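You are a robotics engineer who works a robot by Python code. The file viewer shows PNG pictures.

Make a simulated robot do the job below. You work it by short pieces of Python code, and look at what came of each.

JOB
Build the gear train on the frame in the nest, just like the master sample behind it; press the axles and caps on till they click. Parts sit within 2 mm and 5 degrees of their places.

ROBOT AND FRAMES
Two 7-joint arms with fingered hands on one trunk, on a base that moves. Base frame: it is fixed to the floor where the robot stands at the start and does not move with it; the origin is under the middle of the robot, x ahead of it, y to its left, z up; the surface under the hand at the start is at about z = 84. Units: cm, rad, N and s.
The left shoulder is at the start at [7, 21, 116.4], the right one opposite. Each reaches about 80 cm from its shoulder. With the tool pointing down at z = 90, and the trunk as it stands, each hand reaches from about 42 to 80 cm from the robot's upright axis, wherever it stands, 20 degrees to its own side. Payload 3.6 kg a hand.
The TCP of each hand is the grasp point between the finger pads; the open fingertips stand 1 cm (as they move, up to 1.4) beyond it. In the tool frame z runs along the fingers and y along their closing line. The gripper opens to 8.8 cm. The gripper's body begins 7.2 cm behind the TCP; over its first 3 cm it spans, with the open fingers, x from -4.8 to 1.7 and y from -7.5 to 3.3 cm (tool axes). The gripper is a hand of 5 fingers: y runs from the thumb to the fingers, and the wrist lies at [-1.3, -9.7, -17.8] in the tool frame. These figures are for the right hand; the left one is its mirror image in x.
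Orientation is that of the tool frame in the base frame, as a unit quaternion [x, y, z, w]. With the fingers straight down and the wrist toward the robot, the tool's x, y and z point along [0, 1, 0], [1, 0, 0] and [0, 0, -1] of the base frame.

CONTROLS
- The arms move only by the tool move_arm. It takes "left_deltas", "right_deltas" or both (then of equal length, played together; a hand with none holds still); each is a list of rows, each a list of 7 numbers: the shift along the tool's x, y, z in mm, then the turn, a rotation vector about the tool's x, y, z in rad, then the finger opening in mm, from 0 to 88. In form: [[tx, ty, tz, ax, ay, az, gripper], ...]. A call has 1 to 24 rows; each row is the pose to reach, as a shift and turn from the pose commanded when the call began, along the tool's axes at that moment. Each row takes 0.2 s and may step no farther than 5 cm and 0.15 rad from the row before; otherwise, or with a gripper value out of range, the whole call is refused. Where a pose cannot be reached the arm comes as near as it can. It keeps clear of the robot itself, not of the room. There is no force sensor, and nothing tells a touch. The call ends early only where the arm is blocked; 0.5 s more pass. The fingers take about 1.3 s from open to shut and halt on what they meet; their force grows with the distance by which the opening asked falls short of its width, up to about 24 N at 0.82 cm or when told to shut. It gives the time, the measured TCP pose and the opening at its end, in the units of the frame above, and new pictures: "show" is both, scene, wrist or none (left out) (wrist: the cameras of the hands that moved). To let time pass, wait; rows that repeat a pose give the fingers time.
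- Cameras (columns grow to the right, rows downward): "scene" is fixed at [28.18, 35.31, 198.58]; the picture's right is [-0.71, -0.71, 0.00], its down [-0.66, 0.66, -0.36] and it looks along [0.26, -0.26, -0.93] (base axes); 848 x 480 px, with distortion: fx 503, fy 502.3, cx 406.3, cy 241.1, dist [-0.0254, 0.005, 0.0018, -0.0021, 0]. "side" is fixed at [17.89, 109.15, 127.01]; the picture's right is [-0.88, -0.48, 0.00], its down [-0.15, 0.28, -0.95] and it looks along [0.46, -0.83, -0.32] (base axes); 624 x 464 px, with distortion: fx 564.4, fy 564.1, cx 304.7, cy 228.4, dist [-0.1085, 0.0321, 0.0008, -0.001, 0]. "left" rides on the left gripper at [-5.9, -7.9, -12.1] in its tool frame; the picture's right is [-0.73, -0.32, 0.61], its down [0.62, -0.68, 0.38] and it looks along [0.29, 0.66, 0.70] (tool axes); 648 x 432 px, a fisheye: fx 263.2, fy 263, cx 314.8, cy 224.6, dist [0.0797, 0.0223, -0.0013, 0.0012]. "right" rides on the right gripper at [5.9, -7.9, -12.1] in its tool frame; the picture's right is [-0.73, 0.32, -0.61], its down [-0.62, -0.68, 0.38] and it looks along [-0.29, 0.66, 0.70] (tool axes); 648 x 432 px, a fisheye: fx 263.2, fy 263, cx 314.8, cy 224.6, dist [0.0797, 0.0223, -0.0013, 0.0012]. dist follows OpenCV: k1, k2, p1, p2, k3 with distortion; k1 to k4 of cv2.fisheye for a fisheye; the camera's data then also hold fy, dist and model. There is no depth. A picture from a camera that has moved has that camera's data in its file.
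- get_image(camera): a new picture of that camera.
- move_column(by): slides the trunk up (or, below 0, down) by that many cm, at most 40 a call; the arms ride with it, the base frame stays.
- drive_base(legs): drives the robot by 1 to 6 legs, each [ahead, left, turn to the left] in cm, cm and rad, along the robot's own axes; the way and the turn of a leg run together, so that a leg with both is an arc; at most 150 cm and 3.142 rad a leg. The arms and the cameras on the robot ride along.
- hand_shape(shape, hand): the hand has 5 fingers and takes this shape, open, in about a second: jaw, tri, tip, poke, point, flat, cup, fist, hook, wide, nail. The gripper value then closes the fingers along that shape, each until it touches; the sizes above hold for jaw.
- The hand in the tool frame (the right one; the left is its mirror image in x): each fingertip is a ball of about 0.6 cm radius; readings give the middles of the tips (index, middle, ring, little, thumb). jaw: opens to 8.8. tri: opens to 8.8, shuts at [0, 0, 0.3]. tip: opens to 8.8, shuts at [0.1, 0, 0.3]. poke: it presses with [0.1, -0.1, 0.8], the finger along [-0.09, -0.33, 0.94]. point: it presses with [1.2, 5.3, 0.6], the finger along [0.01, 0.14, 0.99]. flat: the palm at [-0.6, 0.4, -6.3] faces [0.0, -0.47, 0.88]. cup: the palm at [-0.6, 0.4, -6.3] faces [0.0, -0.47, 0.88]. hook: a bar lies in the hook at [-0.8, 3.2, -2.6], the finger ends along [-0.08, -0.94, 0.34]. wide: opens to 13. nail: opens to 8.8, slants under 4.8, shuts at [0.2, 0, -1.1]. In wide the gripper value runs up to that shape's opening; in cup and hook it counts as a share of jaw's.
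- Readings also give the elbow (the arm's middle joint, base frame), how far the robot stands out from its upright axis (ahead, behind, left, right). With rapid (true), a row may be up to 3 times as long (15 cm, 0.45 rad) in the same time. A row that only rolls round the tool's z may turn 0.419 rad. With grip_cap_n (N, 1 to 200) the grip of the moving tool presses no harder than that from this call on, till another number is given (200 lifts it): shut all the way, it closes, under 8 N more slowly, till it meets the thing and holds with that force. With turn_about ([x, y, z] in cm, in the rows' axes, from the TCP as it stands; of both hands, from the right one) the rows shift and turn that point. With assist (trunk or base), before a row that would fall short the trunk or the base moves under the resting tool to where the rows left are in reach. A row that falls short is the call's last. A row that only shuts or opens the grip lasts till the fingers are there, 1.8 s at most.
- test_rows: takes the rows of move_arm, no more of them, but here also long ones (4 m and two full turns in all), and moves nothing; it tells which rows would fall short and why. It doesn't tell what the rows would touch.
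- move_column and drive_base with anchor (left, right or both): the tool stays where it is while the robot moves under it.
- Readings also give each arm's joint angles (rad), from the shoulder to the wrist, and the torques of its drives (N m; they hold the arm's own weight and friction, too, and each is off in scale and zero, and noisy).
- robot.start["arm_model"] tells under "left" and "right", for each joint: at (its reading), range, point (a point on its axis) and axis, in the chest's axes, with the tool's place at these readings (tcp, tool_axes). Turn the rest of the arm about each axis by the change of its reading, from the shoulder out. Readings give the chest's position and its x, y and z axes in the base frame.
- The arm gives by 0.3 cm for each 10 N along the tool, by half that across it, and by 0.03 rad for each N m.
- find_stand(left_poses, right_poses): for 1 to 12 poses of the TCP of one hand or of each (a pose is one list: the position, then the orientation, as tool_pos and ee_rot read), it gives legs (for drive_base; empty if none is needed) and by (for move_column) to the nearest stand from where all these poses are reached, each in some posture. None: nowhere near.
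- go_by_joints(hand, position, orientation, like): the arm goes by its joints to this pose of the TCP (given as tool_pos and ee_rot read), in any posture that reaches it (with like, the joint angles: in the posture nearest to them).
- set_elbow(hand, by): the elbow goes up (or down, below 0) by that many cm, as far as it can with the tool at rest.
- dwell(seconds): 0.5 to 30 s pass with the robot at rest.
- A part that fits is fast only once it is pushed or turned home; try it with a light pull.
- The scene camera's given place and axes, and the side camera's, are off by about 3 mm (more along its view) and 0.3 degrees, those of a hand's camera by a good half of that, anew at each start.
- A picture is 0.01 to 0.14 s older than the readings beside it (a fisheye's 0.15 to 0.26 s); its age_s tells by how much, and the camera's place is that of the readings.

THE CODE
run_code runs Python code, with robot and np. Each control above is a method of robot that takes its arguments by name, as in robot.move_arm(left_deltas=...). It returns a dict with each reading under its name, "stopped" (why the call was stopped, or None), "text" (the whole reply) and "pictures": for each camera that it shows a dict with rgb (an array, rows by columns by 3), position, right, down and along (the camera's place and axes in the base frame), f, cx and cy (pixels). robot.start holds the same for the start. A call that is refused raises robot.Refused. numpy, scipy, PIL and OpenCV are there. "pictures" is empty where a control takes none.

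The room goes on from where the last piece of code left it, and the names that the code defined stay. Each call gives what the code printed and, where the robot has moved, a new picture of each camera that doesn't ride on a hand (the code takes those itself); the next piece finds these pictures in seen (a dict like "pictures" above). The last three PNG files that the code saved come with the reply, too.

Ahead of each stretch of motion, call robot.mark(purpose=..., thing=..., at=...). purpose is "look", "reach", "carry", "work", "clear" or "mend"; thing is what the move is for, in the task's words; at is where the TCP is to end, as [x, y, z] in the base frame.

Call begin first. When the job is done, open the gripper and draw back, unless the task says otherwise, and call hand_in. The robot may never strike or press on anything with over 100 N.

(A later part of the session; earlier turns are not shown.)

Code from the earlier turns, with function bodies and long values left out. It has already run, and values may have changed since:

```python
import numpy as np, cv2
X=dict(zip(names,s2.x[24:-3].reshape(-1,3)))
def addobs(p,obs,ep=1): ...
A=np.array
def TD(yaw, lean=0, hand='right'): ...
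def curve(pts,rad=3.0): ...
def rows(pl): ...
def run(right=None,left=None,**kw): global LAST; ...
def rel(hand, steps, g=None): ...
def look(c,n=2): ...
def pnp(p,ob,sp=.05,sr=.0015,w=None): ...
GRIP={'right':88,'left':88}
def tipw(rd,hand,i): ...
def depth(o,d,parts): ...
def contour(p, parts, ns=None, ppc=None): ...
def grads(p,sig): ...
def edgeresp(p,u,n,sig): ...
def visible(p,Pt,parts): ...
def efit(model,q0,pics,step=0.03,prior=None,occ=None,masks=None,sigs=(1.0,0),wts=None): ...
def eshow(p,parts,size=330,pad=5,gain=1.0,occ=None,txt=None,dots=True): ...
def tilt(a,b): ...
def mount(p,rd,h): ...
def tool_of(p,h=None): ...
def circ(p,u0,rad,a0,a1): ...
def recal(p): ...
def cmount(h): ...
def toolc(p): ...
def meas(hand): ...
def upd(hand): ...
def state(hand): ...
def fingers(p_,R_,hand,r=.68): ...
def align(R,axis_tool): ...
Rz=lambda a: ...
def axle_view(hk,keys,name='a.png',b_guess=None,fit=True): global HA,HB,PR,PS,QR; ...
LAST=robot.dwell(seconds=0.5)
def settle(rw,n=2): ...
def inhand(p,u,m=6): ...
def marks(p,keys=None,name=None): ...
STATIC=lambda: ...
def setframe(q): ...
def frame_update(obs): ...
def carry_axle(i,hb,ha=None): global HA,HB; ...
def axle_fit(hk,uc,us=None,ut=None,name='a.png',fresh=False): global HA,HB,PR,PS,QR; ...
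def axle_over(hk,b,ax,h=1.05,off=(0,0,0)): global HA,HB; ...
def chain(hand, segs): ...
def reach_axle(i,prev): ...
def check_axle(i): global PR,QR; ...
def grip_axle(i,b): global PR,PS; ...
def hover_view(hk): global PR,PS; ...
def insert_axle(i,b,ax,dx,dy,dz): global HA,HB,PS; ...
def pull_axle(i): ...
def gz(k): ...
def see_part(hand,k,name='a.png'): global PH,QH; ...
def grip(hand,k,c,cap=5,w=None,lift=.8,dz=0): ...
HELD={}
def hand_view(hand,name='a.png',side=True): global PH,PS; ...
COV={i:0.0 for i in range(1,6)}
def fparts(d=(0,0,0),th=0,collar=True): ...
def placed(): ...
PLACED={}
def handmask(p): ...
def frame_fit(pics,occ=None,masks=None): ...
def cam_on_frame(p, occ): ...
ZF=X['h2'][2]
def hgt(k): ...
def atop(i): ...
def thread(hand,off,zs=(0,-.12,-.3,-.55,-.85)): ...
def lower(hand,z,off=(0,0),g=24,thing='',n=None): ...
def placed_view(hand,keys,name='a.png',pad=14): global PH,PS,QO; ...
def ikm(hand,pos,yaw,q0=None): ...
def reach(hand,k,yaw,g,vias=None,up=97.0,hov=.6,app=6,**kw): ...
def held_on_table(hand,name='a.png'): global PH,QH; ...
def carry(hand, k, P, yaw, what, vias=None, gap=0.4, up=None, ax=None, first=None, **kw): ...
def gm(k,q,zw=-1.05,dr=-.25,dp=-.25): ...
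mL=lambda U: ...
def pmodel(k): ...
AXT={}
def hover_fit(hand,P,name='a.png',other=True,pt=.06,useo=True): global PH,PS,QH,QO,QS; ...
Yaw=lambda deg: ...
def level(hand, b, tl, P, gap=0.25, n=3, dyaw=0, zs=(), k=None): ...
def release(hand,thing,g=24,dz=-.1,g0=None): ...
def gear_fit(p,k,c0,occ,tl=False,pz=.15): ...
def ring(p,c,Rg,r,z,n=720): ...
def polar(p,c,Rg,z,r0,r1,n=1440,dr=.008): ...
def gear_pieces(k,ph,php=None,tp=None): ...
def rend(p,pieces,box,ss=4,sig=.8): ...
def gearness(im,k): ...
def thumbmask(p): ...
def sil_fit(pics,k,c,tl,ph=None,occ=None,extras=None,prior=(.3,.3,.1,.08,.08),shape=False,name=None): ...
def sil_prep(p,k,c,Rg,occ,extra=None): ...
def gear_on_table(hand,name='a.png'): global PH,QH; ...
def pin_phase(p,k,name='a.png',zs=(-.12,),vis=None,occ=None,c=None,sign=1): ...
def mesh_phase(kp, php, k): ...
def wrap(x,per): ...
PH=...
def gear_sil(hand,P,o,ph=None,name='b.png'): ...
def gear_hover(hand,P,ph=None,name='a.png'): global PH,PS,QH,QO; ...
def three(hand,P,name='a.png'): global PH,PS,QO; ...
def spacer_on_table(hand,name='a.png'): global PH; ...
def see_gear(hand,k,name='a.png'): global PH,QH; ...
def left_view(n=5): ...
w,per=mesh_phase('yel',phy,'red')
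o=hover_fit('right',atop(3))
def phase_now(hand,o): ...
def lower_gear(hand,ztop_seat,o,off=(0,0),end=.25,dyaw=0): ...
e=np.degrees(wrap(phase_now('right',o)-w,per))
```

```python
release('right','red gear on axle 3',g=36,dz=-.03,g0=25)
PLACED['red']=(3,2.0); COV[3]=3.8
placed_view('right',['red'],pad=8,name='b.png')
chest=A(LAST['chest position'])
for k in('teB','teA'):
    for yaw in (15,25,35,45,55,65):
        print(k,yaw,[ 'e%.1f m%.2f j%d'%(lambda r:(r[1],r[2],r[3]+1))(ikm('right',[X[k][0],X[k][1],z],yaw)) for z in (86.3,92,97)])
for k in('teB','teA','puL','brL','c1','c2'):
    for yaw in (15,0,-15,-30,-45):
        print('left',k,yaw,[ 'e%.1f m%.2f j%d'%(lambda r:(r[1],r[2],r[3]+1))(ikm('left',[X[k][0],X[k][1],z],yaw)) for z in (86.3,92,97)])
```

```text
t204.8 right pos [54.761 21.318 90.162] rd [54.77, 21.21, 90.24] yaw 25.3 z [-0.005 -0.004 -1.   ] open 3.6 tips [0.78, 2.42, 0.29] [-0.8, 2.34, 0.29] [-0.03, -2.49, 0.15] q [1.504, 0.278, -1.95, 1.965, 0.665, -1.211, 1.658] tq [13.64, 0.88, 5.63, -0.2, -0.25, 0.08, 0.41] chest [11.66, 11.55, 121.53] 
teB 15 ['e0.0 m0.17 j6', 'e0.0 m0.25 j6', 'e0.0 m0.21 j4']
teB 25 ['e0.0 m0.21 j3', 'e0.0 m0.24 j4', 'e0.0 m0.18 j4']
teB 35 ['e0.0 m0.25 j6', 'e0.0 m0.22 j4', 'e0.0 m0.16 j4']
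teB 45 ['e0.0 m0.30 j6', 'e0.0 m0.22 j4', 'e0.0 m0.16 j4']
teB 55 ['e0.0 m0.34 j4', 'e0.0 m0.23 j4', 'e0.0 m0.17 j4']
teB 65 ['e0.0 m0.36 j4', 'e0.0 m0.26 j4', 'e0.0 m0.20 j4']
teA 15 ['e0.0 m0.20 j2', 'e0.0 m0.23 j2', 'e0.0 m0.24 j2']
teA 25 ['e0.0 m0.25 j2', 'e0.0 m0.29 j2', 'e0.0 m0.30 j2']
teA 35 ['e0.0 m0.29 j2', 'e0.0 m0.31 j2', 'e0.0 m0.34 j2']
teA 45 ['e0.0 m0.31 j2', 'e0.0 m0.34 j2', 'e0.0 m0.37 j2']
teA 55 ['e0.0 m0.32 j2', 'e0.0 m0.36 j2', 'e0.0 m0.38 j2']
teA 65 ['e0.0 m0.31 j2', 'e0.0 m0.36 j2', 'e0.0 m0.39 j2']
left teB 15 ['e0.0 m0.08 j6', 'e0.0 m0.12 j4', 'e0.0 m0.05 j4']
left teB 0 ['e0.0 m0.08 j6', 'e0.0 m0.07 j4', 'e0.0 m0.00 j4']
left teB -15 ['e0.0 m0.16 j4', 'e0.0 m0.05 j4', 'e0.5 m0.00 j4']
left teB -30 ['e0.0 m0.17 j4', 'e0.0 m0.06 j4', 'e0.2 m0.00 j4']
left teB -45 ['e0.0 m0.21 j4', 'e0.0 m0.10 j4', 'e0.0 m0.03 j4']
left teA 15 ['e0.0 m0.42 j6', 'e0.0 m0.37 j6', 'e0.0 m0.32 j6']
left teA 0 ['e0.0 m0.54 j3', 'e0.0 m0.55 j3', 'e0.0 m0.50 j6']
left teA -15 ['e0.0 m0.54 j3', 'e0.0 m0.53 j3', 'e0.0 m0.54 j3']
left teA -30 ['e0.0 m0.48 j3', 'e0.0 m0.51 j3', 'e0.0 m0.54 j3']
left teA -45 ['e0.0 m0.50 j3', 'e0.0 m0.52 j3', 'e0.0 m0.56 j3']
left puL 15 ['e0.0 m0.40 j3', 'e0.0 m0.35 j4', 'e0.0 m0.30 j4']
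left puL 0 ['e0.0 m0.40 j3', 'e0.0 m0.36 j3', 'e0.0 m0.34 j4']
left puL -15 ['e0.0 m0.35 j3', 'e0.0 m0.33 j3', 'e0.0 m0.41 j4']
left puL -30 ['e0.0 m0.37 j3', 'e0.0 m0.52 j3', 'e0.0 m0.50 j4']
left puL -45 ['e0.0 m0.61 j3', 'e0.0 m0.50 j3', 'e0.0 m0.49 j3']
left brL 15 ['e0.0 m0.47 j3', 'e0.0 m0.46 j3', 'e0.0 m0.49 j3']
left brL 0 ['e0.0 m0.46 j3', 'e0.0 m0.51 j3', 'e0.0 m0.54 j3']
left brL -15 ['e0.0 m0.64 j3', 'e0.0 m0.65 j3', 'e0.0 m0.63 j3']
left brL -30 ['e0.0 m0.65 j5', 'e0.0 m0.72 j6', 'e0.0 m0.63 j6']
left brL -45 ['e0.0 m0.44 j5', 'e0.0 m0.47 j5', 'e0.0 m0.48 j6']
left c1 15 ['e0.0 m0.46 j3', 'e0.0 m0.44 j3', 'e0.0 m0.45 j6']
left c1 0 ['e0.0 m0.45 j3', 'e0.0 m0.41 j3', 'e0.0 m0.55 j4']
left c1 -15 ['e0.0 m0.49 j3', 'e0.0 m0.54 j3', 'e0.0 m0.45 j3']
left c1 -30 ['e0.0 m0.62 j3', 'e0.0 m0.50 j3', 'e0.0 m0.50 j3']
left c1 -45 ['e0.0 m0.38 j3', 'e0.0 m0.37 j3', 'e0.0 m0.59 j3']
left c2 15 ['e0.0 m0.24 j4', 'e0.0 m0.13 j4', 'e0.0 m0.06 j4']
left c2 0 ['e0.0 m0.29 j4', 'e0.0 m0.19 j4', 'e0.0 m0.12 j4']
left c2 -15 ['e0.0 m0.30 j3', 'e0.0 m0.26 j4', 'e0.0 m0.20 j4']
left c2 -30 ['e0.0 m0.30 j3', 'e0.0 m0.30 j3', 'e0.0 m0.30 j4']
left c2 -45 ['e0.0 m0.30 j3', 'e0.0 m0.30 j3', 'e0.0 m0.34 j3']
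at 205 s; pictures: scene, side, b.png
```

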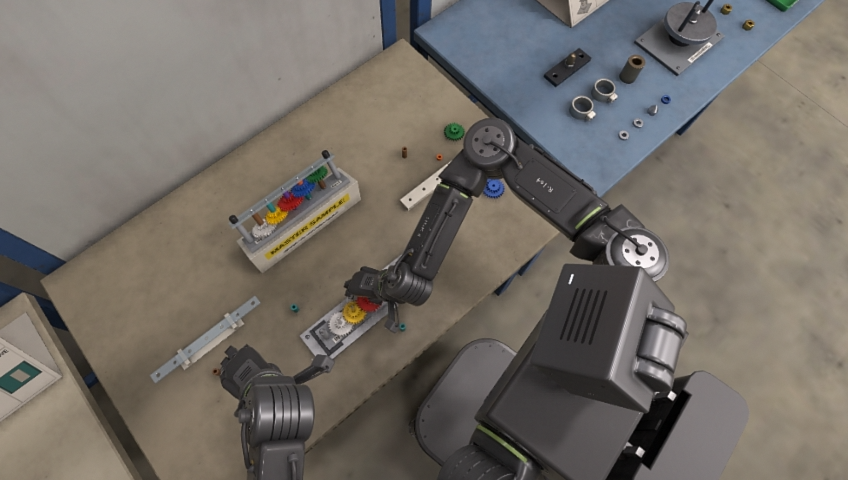

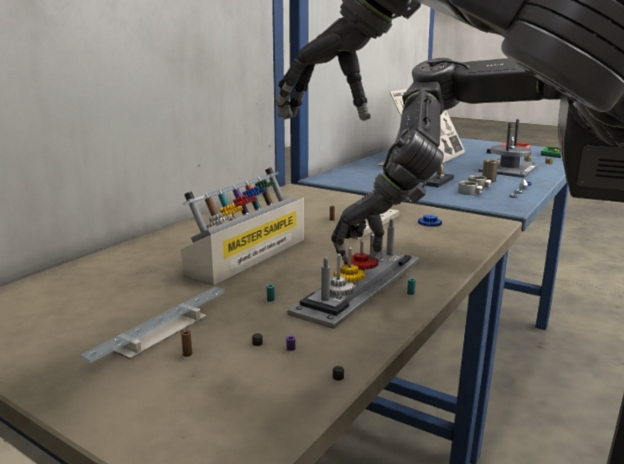

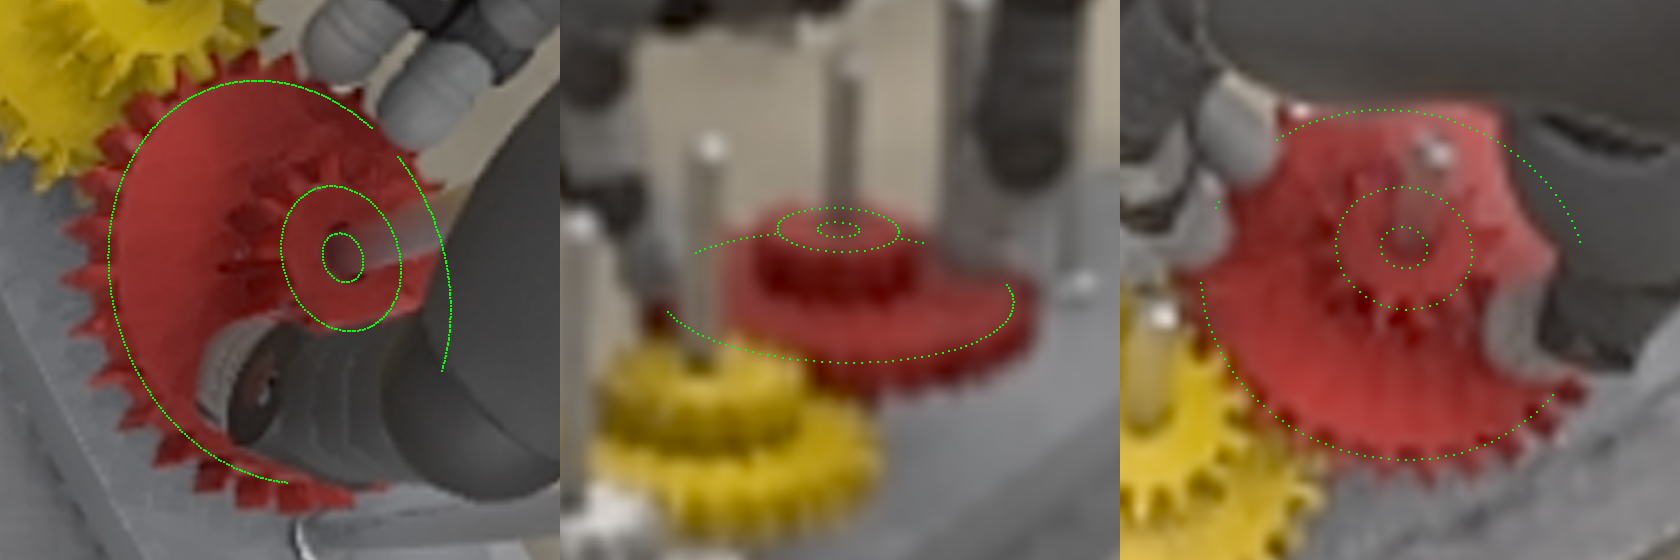

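```python
if reach('right','teB',27,26,up=96.3,hov=.7,app=9.3,rad=[2.2,3.5],gw=(.35,.8)):
    c=see_part('right','teB')
    QO=left_view(); PS=look('side',4); PC=look('scene',4)
    for nm,pics in (('left',[QO]),('all',[QO,PS,PC])): print(nm,frame_fit(pics,occ=fingers(*meas('right'),'right')))
```

```text
11 rows
t207.2 right pos [45.03  19.823 86.902] rd [45.02, 19.78, 86.96] yaw 27.0 z [ 0.001  0.    -1.   ] open 2.71 tips [0.69, 1.9, 0.21] [-0.84, 1.9, 0.33] [0.03, -2.02, 0.19] q [1.583, 0.103, -2.218, 2.196, 0.52, -1.319, 2.1] tq [11.28, 0.18, 4.58, 0.19, -0.24, -0.16, 0.45] chest [11.65, 11.56, 121.54] 
 pnp right [ 0.073  0.069 -0.035  0.06  -0.206 -0.079] rms 0.13 3
teB [45.202 19.683 86.821] map [45.125 19.665 86.821] in tool [-0.112  0.114  0.102] ['puL', 'teA', 'c1']
 pnp left [-0.007  0.093  0.019  0.141  0.066 -0.13 ] rms 0.05 5
left [-0.052  0.002  0.002]
all [-0.025  0.001  0.001]
at 207 s; pictures: scene, side, a.png
```

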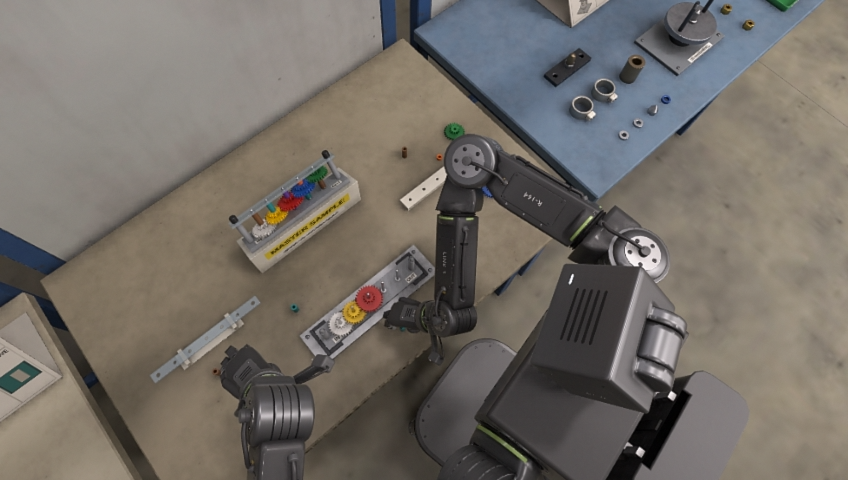

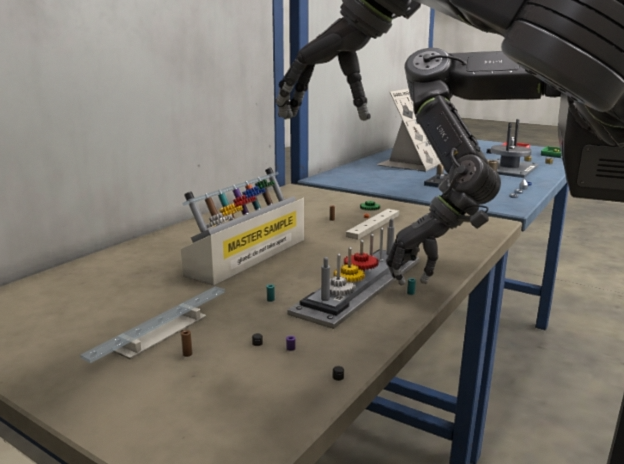

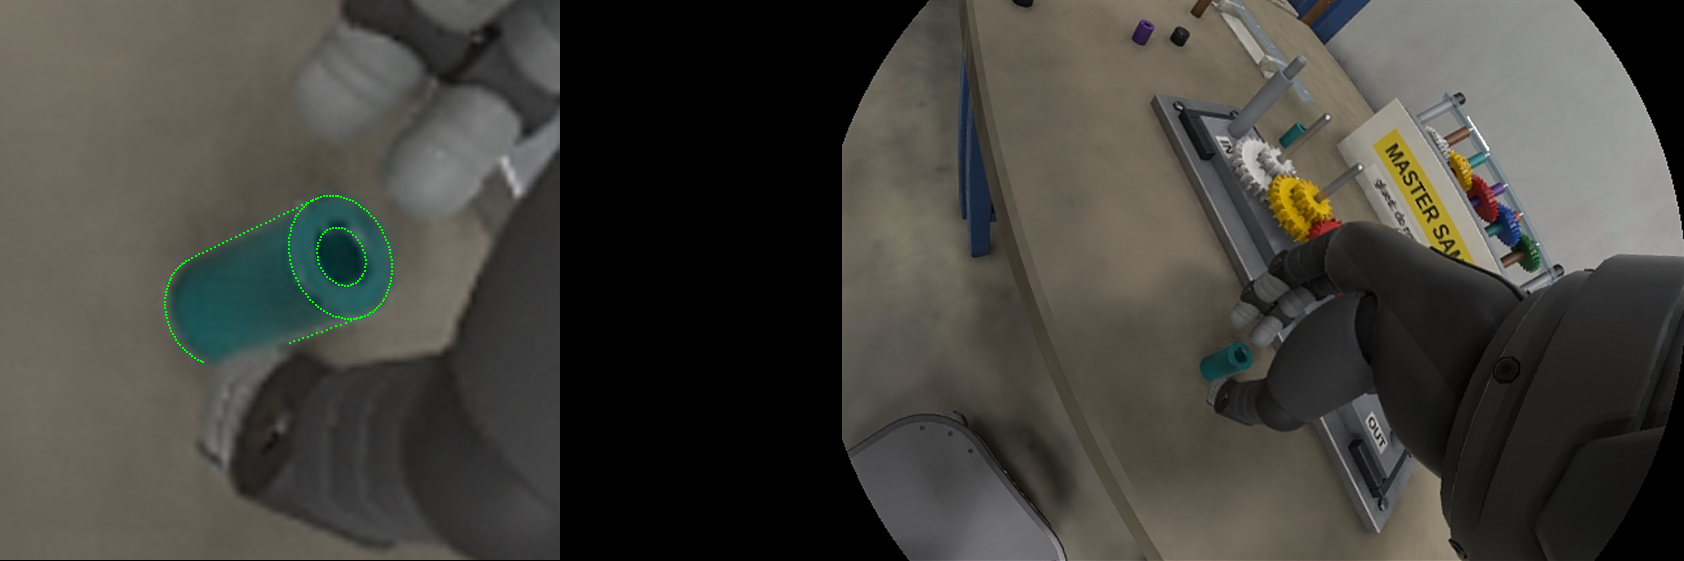

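```python
GC=A([0.0,0.05,0])
grip('right','teB',c,cap=3,w=19)
q=spacer_on_table('right','b.png')
if np.abs(q[3:]).max()<.1 and carry('right','teB',atop(4),28,'teal spacer onto axle 4',gap=.4,up=97.2,rad=[3,1.5]):
    o=hover_fit('right',atop(4))
```

```text
t209.3 right pos [45.135 19.666 86.369] rd [45.16, 19.61, 86.35] yaw 27.0 z [ 0.004 -0.    -1.   ] open 0.98 tips [0.73, 0.94, 0.33] [-0.65, 0.98, 0.41] [0.08, -1.1, 0.18] q [1.569, 0.103, -2.227, 2.185, 0.504, -1.314, 2.1] tq [11.69, 0.42, 4.4, 0.44, -0.26, -0.15, 0.43] chest [11.64, 11.57, 121.54] 
held at ('teB', array([-0.016,  0.068, -0.452]))
held ('teB', array([-0.124,  0.077, -0.423])) [ 0.057 -0.092 -0.016  0.023  0.022]
11 rows
t211.6 right pos [54.054 16.912 95.607] rd [54.12, 16.93, 95.67] yaw 28.0 z [-0.005  0.001 -1.   ] open 0.93 tips [0.74, 0.73, 0.37] [-0.65, 0.98, 0.41] [-0.02, -1.06, 0.14] q [1.866, 0.363, -2.14, 2.182, 0.789, -1.04, 1.775] tq [12.18, 1.2, 4.99, -1.0, -0.36, -0.1, 0.5] chest [11.73, 11.52, 121.22] 
 cam on frame [ 0.051 -0.18   0.004]
 pnp left [-0.003  0.06   0.023  0.195  0.062 -0.119] rms 0.08 4
 cam on frame [0.001 0.028 0.05 ]
hand q [ 0.013 -0.036 -0.011  0.052  0.055] bottom-rod top [-0.177 -0.025  0.255] top in tool [-0.162  0.072 -0.413]
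hand+side q [-0.059 -0.031  0.071  0.052  0.047] bottom-rod top [-0.228 -0.019  0.336] top in tool [-0.124  0.01  -0.495]
all q [-0.079 -0.026  0.086  0.05   0.045] bottom-rod top [-0.242 -0.02   0.351] top in tool [-0.11  -0.005 -0.509]
at 212 s; pictures: scene, side, b.png, a.png
```

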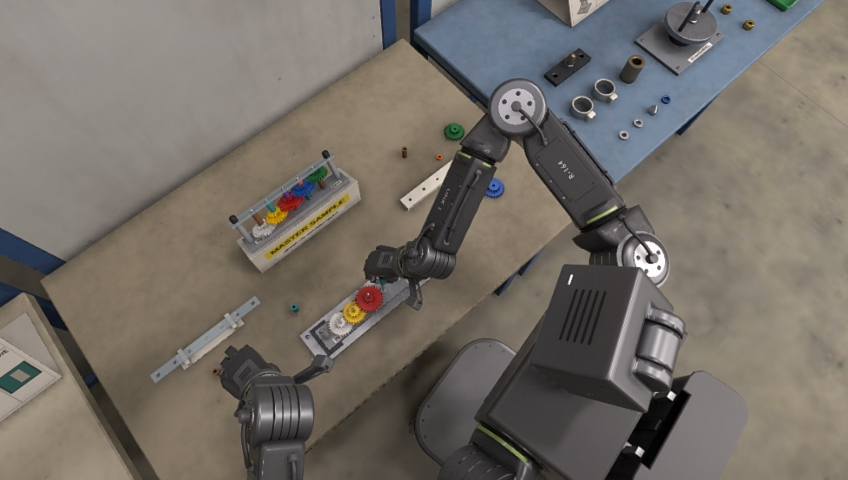

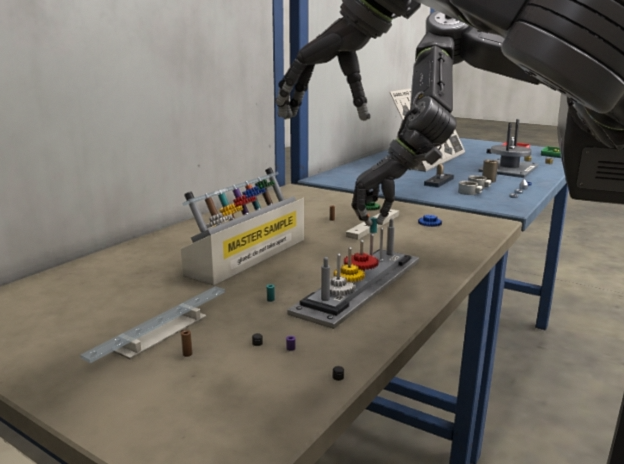

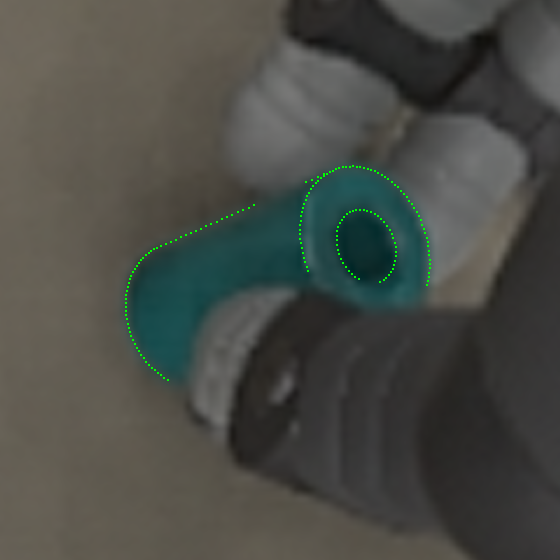

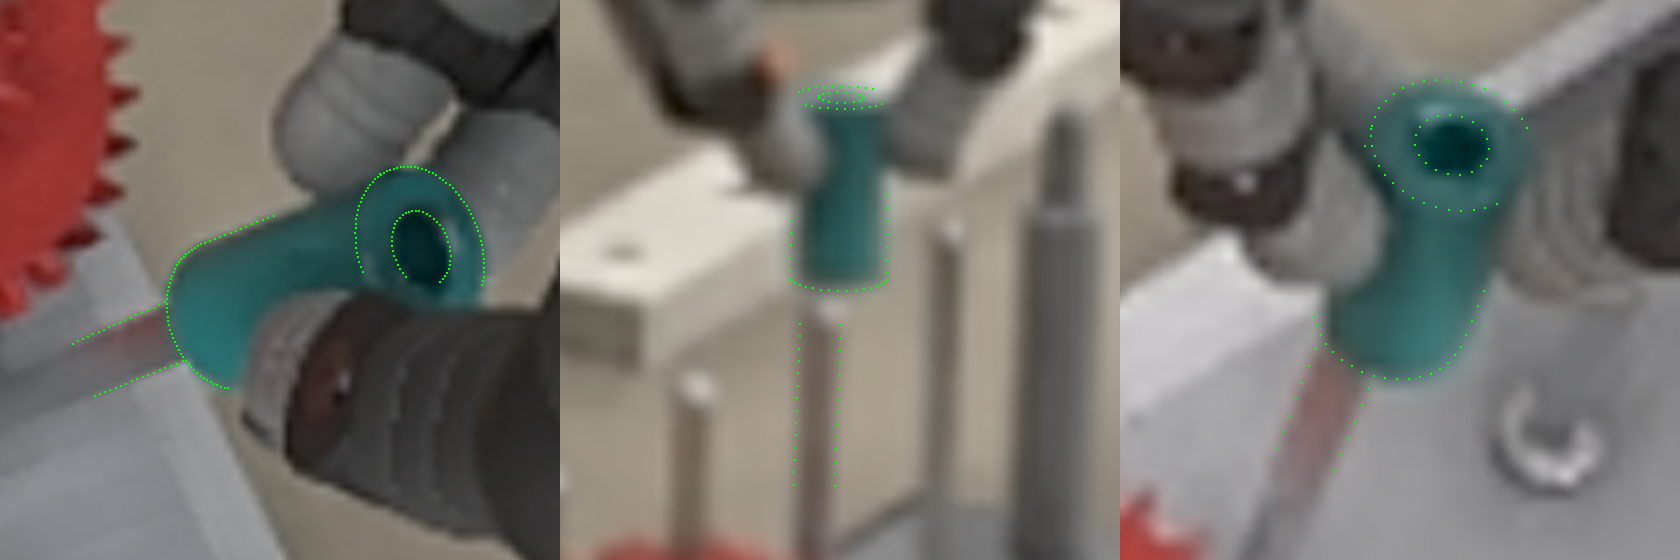

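```python
level('right',atop(4)+[-.23,-.02,.33],(.05,.047),atop(4),gap=.2)
o=hover_fit('right',atop(4))
```

```text
t212.7 right pos [54.184 16.991 95.569] rd [54.19, 17.02, 95.55] yaw 28.0 z [ 0.042 -0.048 -0.998] open 0.94 tips [0.74, 0.73, 0.37] [-0.65, 1.01, 0.31] [0.01, -1.2, 0.24] q [1.873, 0.316, -2.145, 2.176, 0.789, -1.103, 1.78] tq [13.02, 0.44, 4.87, -1.18, -0.27, -0.07, 0.47] chest [11.72, 11.52, 121.22] 
 cam on frame [ 0.044 -0.127 -0.074]
 pnp left [-0.006  0.054  0.033  0.25   0.095 -0.043] rms 0.07 4
 cam on frame [-0.034  0.036  0.07 ]
hand q [ 0.018 -0.009 -0.034 -0.001 -0.017] bottom-rod top [ 0.101 -0.016  0.237] top in tool [-0.132  0.022 -0.453]
hand+side q [-0.048  0.002  0.037 -0.002 -0.021] bottom-rod top [ 0.045 -0.01   0.308] top in tool [-0.096 -0.031 -0.527]
all q [-0.045  0.003  0.034 -0.003 -0.021] bottom-rod top [ 0.049 -0.011  0.305] top in tool [-0.097 -0.028 -0.524]
at 213 s; pictures: scene, side, a.png
```

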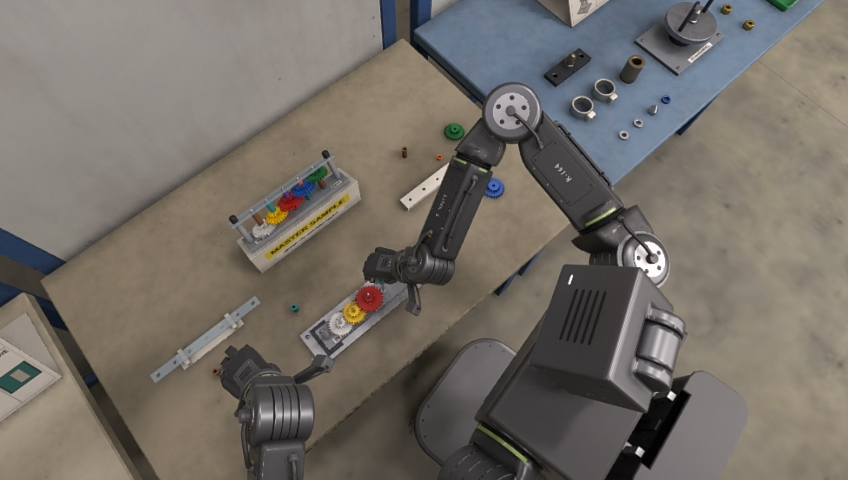

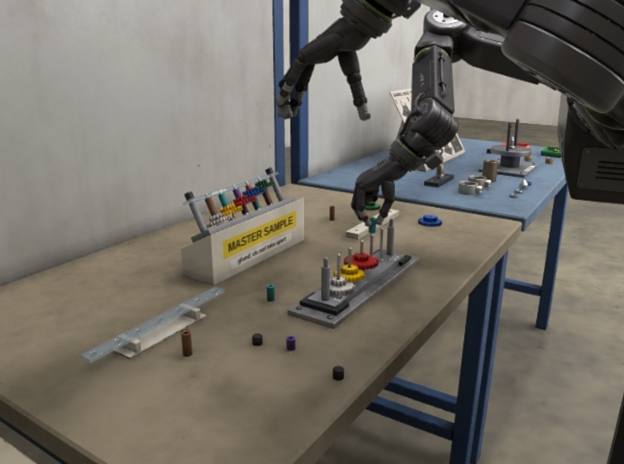

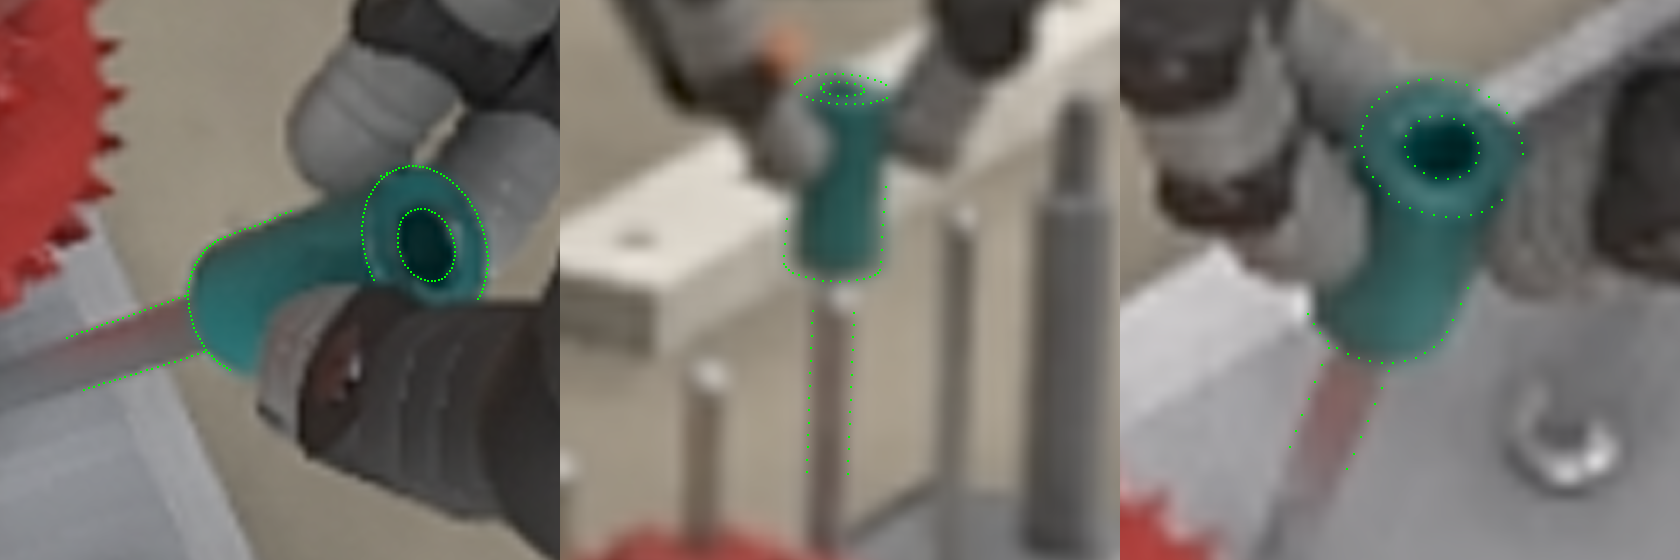

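```python
HELD['right']=('teB',A([-.1,-.025,-.52])); AXT['right']=meas('right')[1].T@tilt(0,-.02)[:,2]
thread('right',[.04,-.03],zs=(-.13,-.3,-.52,-.85))
o=hover_fit('right',atop(4))
```

```text
t213.9 right pos [54.208 17.058 94.8  ] rd [54.16, 16.98, 94.76] yaw 27.9 z [ 0.04  -0.047 -0.998] open 0.9 tips [0.74, 0.73, 0.37] [-0.65, 1.01, 0.31] [-0.05, -1.16, 0.18] q [1.85, 0.311, -2.152, 2.166, 0.763, -1.105, 1.789] tq [12.21, 0.56, 4.68, -1.05, -0.37, -0.12, 0.48] chest [11.73, 11.52, 121.22] 
 cam on frame [-0.057 -0.279 -0.05 ]
 pnp left [-0.005  0.052  0.019  0.231  0.06  -0.064] rms 0.05 4
 cam on frame [-0.023  0.036  0.033]
hand q [ 0.001  0.032 -0.035 -0.008 -0.042] bottom-rod top [ 0.07  -0.008 -0.464] top in tool [-0.07  -0.01  -0.487]
hand+side q [ 0.012  0.029 -0.048 -0.007 -0.041] bottom-rod top [ 0.078 -0.008 -0.477] top in tool [-0.077 -0.002 -0.473]
all q [-0.009  0.032 -0.03  -0.007 -0.042] bottom-rod top [ 0.061 -0.005 -0.459] top in tool [-0.066 -0.018 -0.492]
at 214 s; pictures: scene, side, a.png
```

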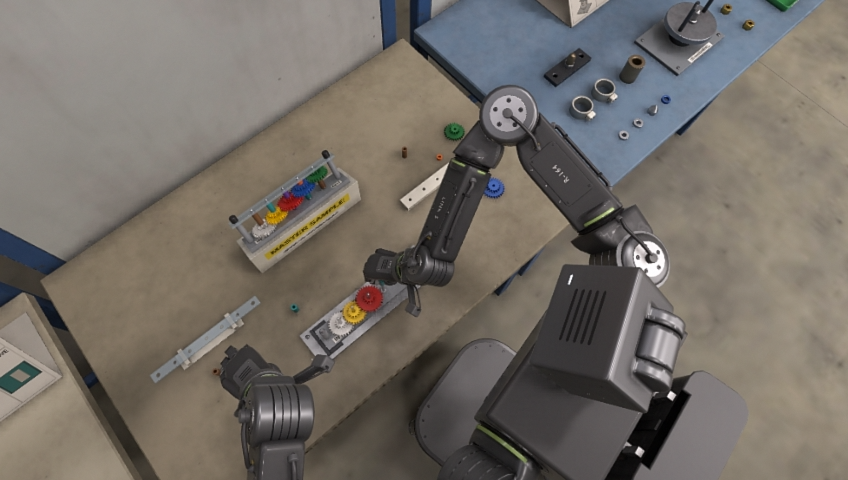

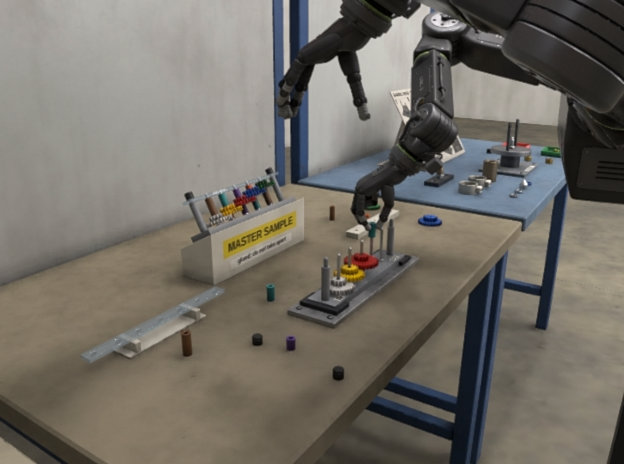

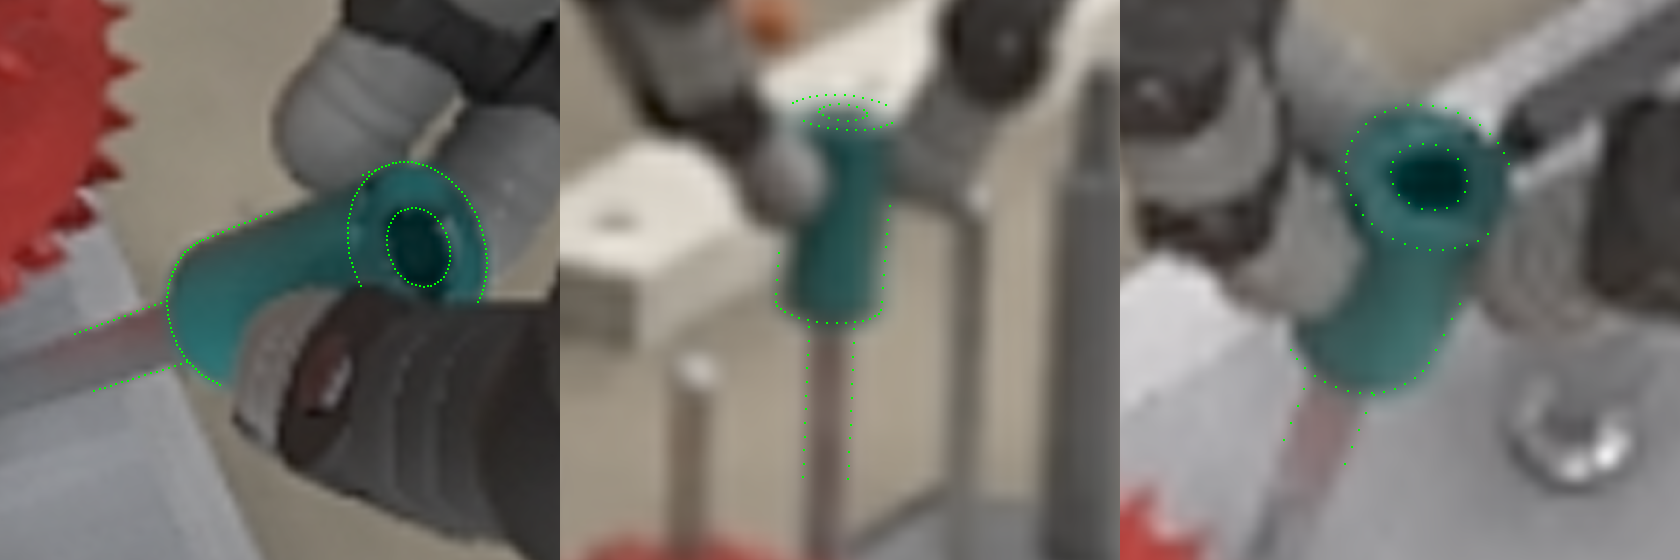

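```python
lower('right',90.45,(-.02,0),n=7)
three('right',X['h4']+[0,0,3.5],'b.png')
tq=LAST['right_joint torques']
if tq[0]>10.5:
    release('right','teal spacer on axle 4',g=22,dz=-.03)
    PLACED['teB']=(4,.2); COV[4]=2.9
    placed_view('right',['teB'],pad=12,name='a.png')
```

```text
t215.7 right pos [54.265 17.077 90.239] rd [54.25, 17.12, 90.22] yaw 28.0 z [ 0.041 -0.049 -0.998] open 0.89 tips [0.74, 0.73, 0.37] [-0.65, 1.01, 0.31] [0.02, -1.16, 0.21] q [1.738, 0.278, -2.21, 2.105, 0.635, -1.098, 1.84] tq [12.47, 0.68, 4.72, -0.96, -0.46, -0.06, 0.52] chest [11.66, 11.5, 121.33] 
t217.6 right pos [54.254 17.082 90.225] rd [54.24, 17.13, 90.2] yaw 27.9 z [ 0.041 -0.049 -0.998] open 2.1 tips [0.73, 1.64, 0.25] [-0.68, 1.63, 0.31] [-0.02, -1.83, 0.28] q [1.738, 0.278, -2.21, 2.105, 0.634, -1.1, 1.84] tq [13.01, 0.89, 4.8, -0.54, -0.28, -0.12, 0.43] chest [11.67, 11.51, 121.33]
at 218 s; pictures: scene, side, b.png, a.png
```

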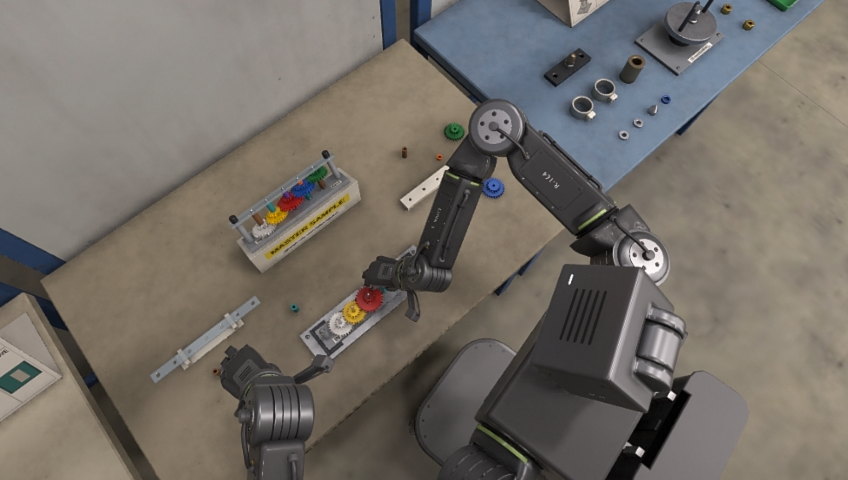

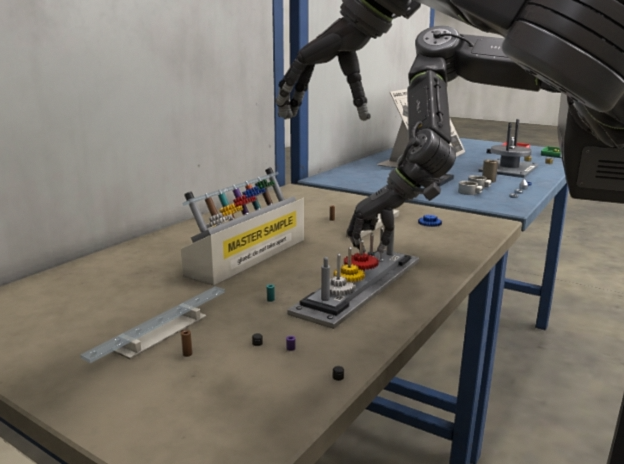

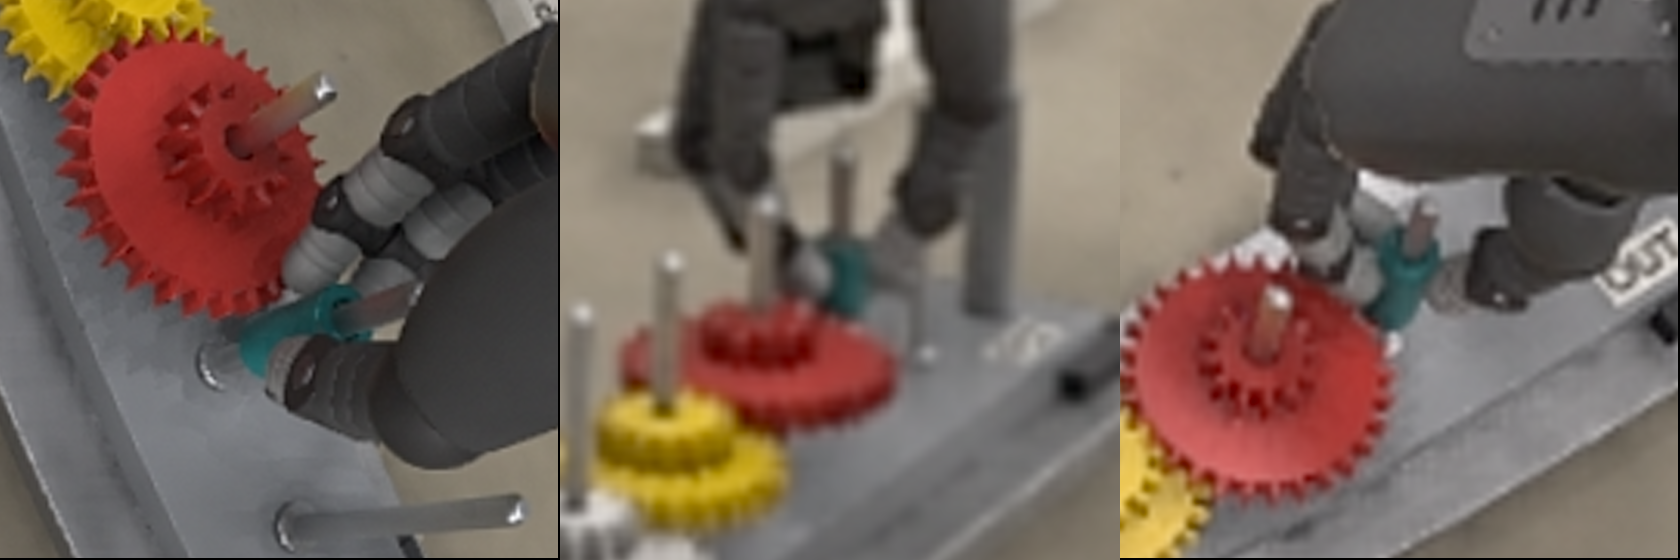

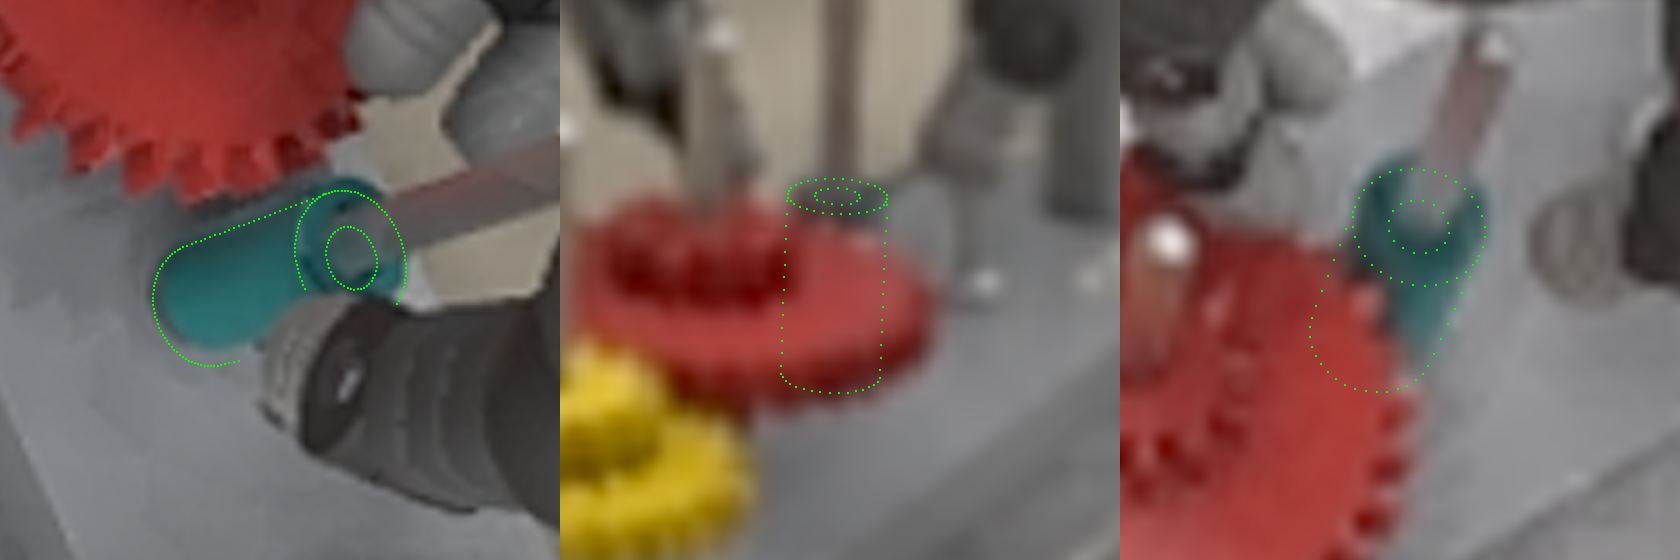

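```python
PHR=PH
if reach('right','blu',24,46,vias=[[56,2,96.5]],up=96.5,hov=.7):
    c=see_gear('right','blu')
    QO=left_view(); PS=look('side',4); PC=look('scene',4)
    for nm,pics in (('left',[QO]),('all',[QO,PS,PC])): print(nm,frame_fit(pics))
    phr=pin_phase(QO,'red',name='b.png')
```

```text
17 rows
t221.7 right pos [ 54.174 -22.052  86.576] rd [54.15, -21.99, 86.57] yaw 24.1 z [ 0.006  0.003 -1.   ] open 4.53 tips [0.86, 2.93, 0.45] [-0.65, 2.89, 0.42] [-0.1, -3.14, 0.19] q [1.662, 1.676, -2.262, 2.086, 0.942, -0.433, 0.428] tq [4.9, -0.94, 5.07, 0.83, -0.02, 0.41, 0.49] chest [11.69, 11.36, 121.37] 
blu [ 54.482 -21.809  85.698] map [ 54.251 -21.741  85.935] in tool [0.14  0.377 0.884] phase 0.01983039362824342 ['brR']
 pnp left [ 0.029  0.047 -0.003  0.236 -0.118 -0.047] rms 0.08 4
left [ 0.019 -0.002  0.   ]
all [-0.005  0.011  0.003]
  r 1.08 phase deg -0.1 amp 8.0
  r 1.17 phase deg -0.3 amp 8.5
  r 1.26 phase deg 0.1 amp 6.9
centre off [ 0.008 -0.007]
at 222 s; pictures: scene, side, a.png, b.png
```

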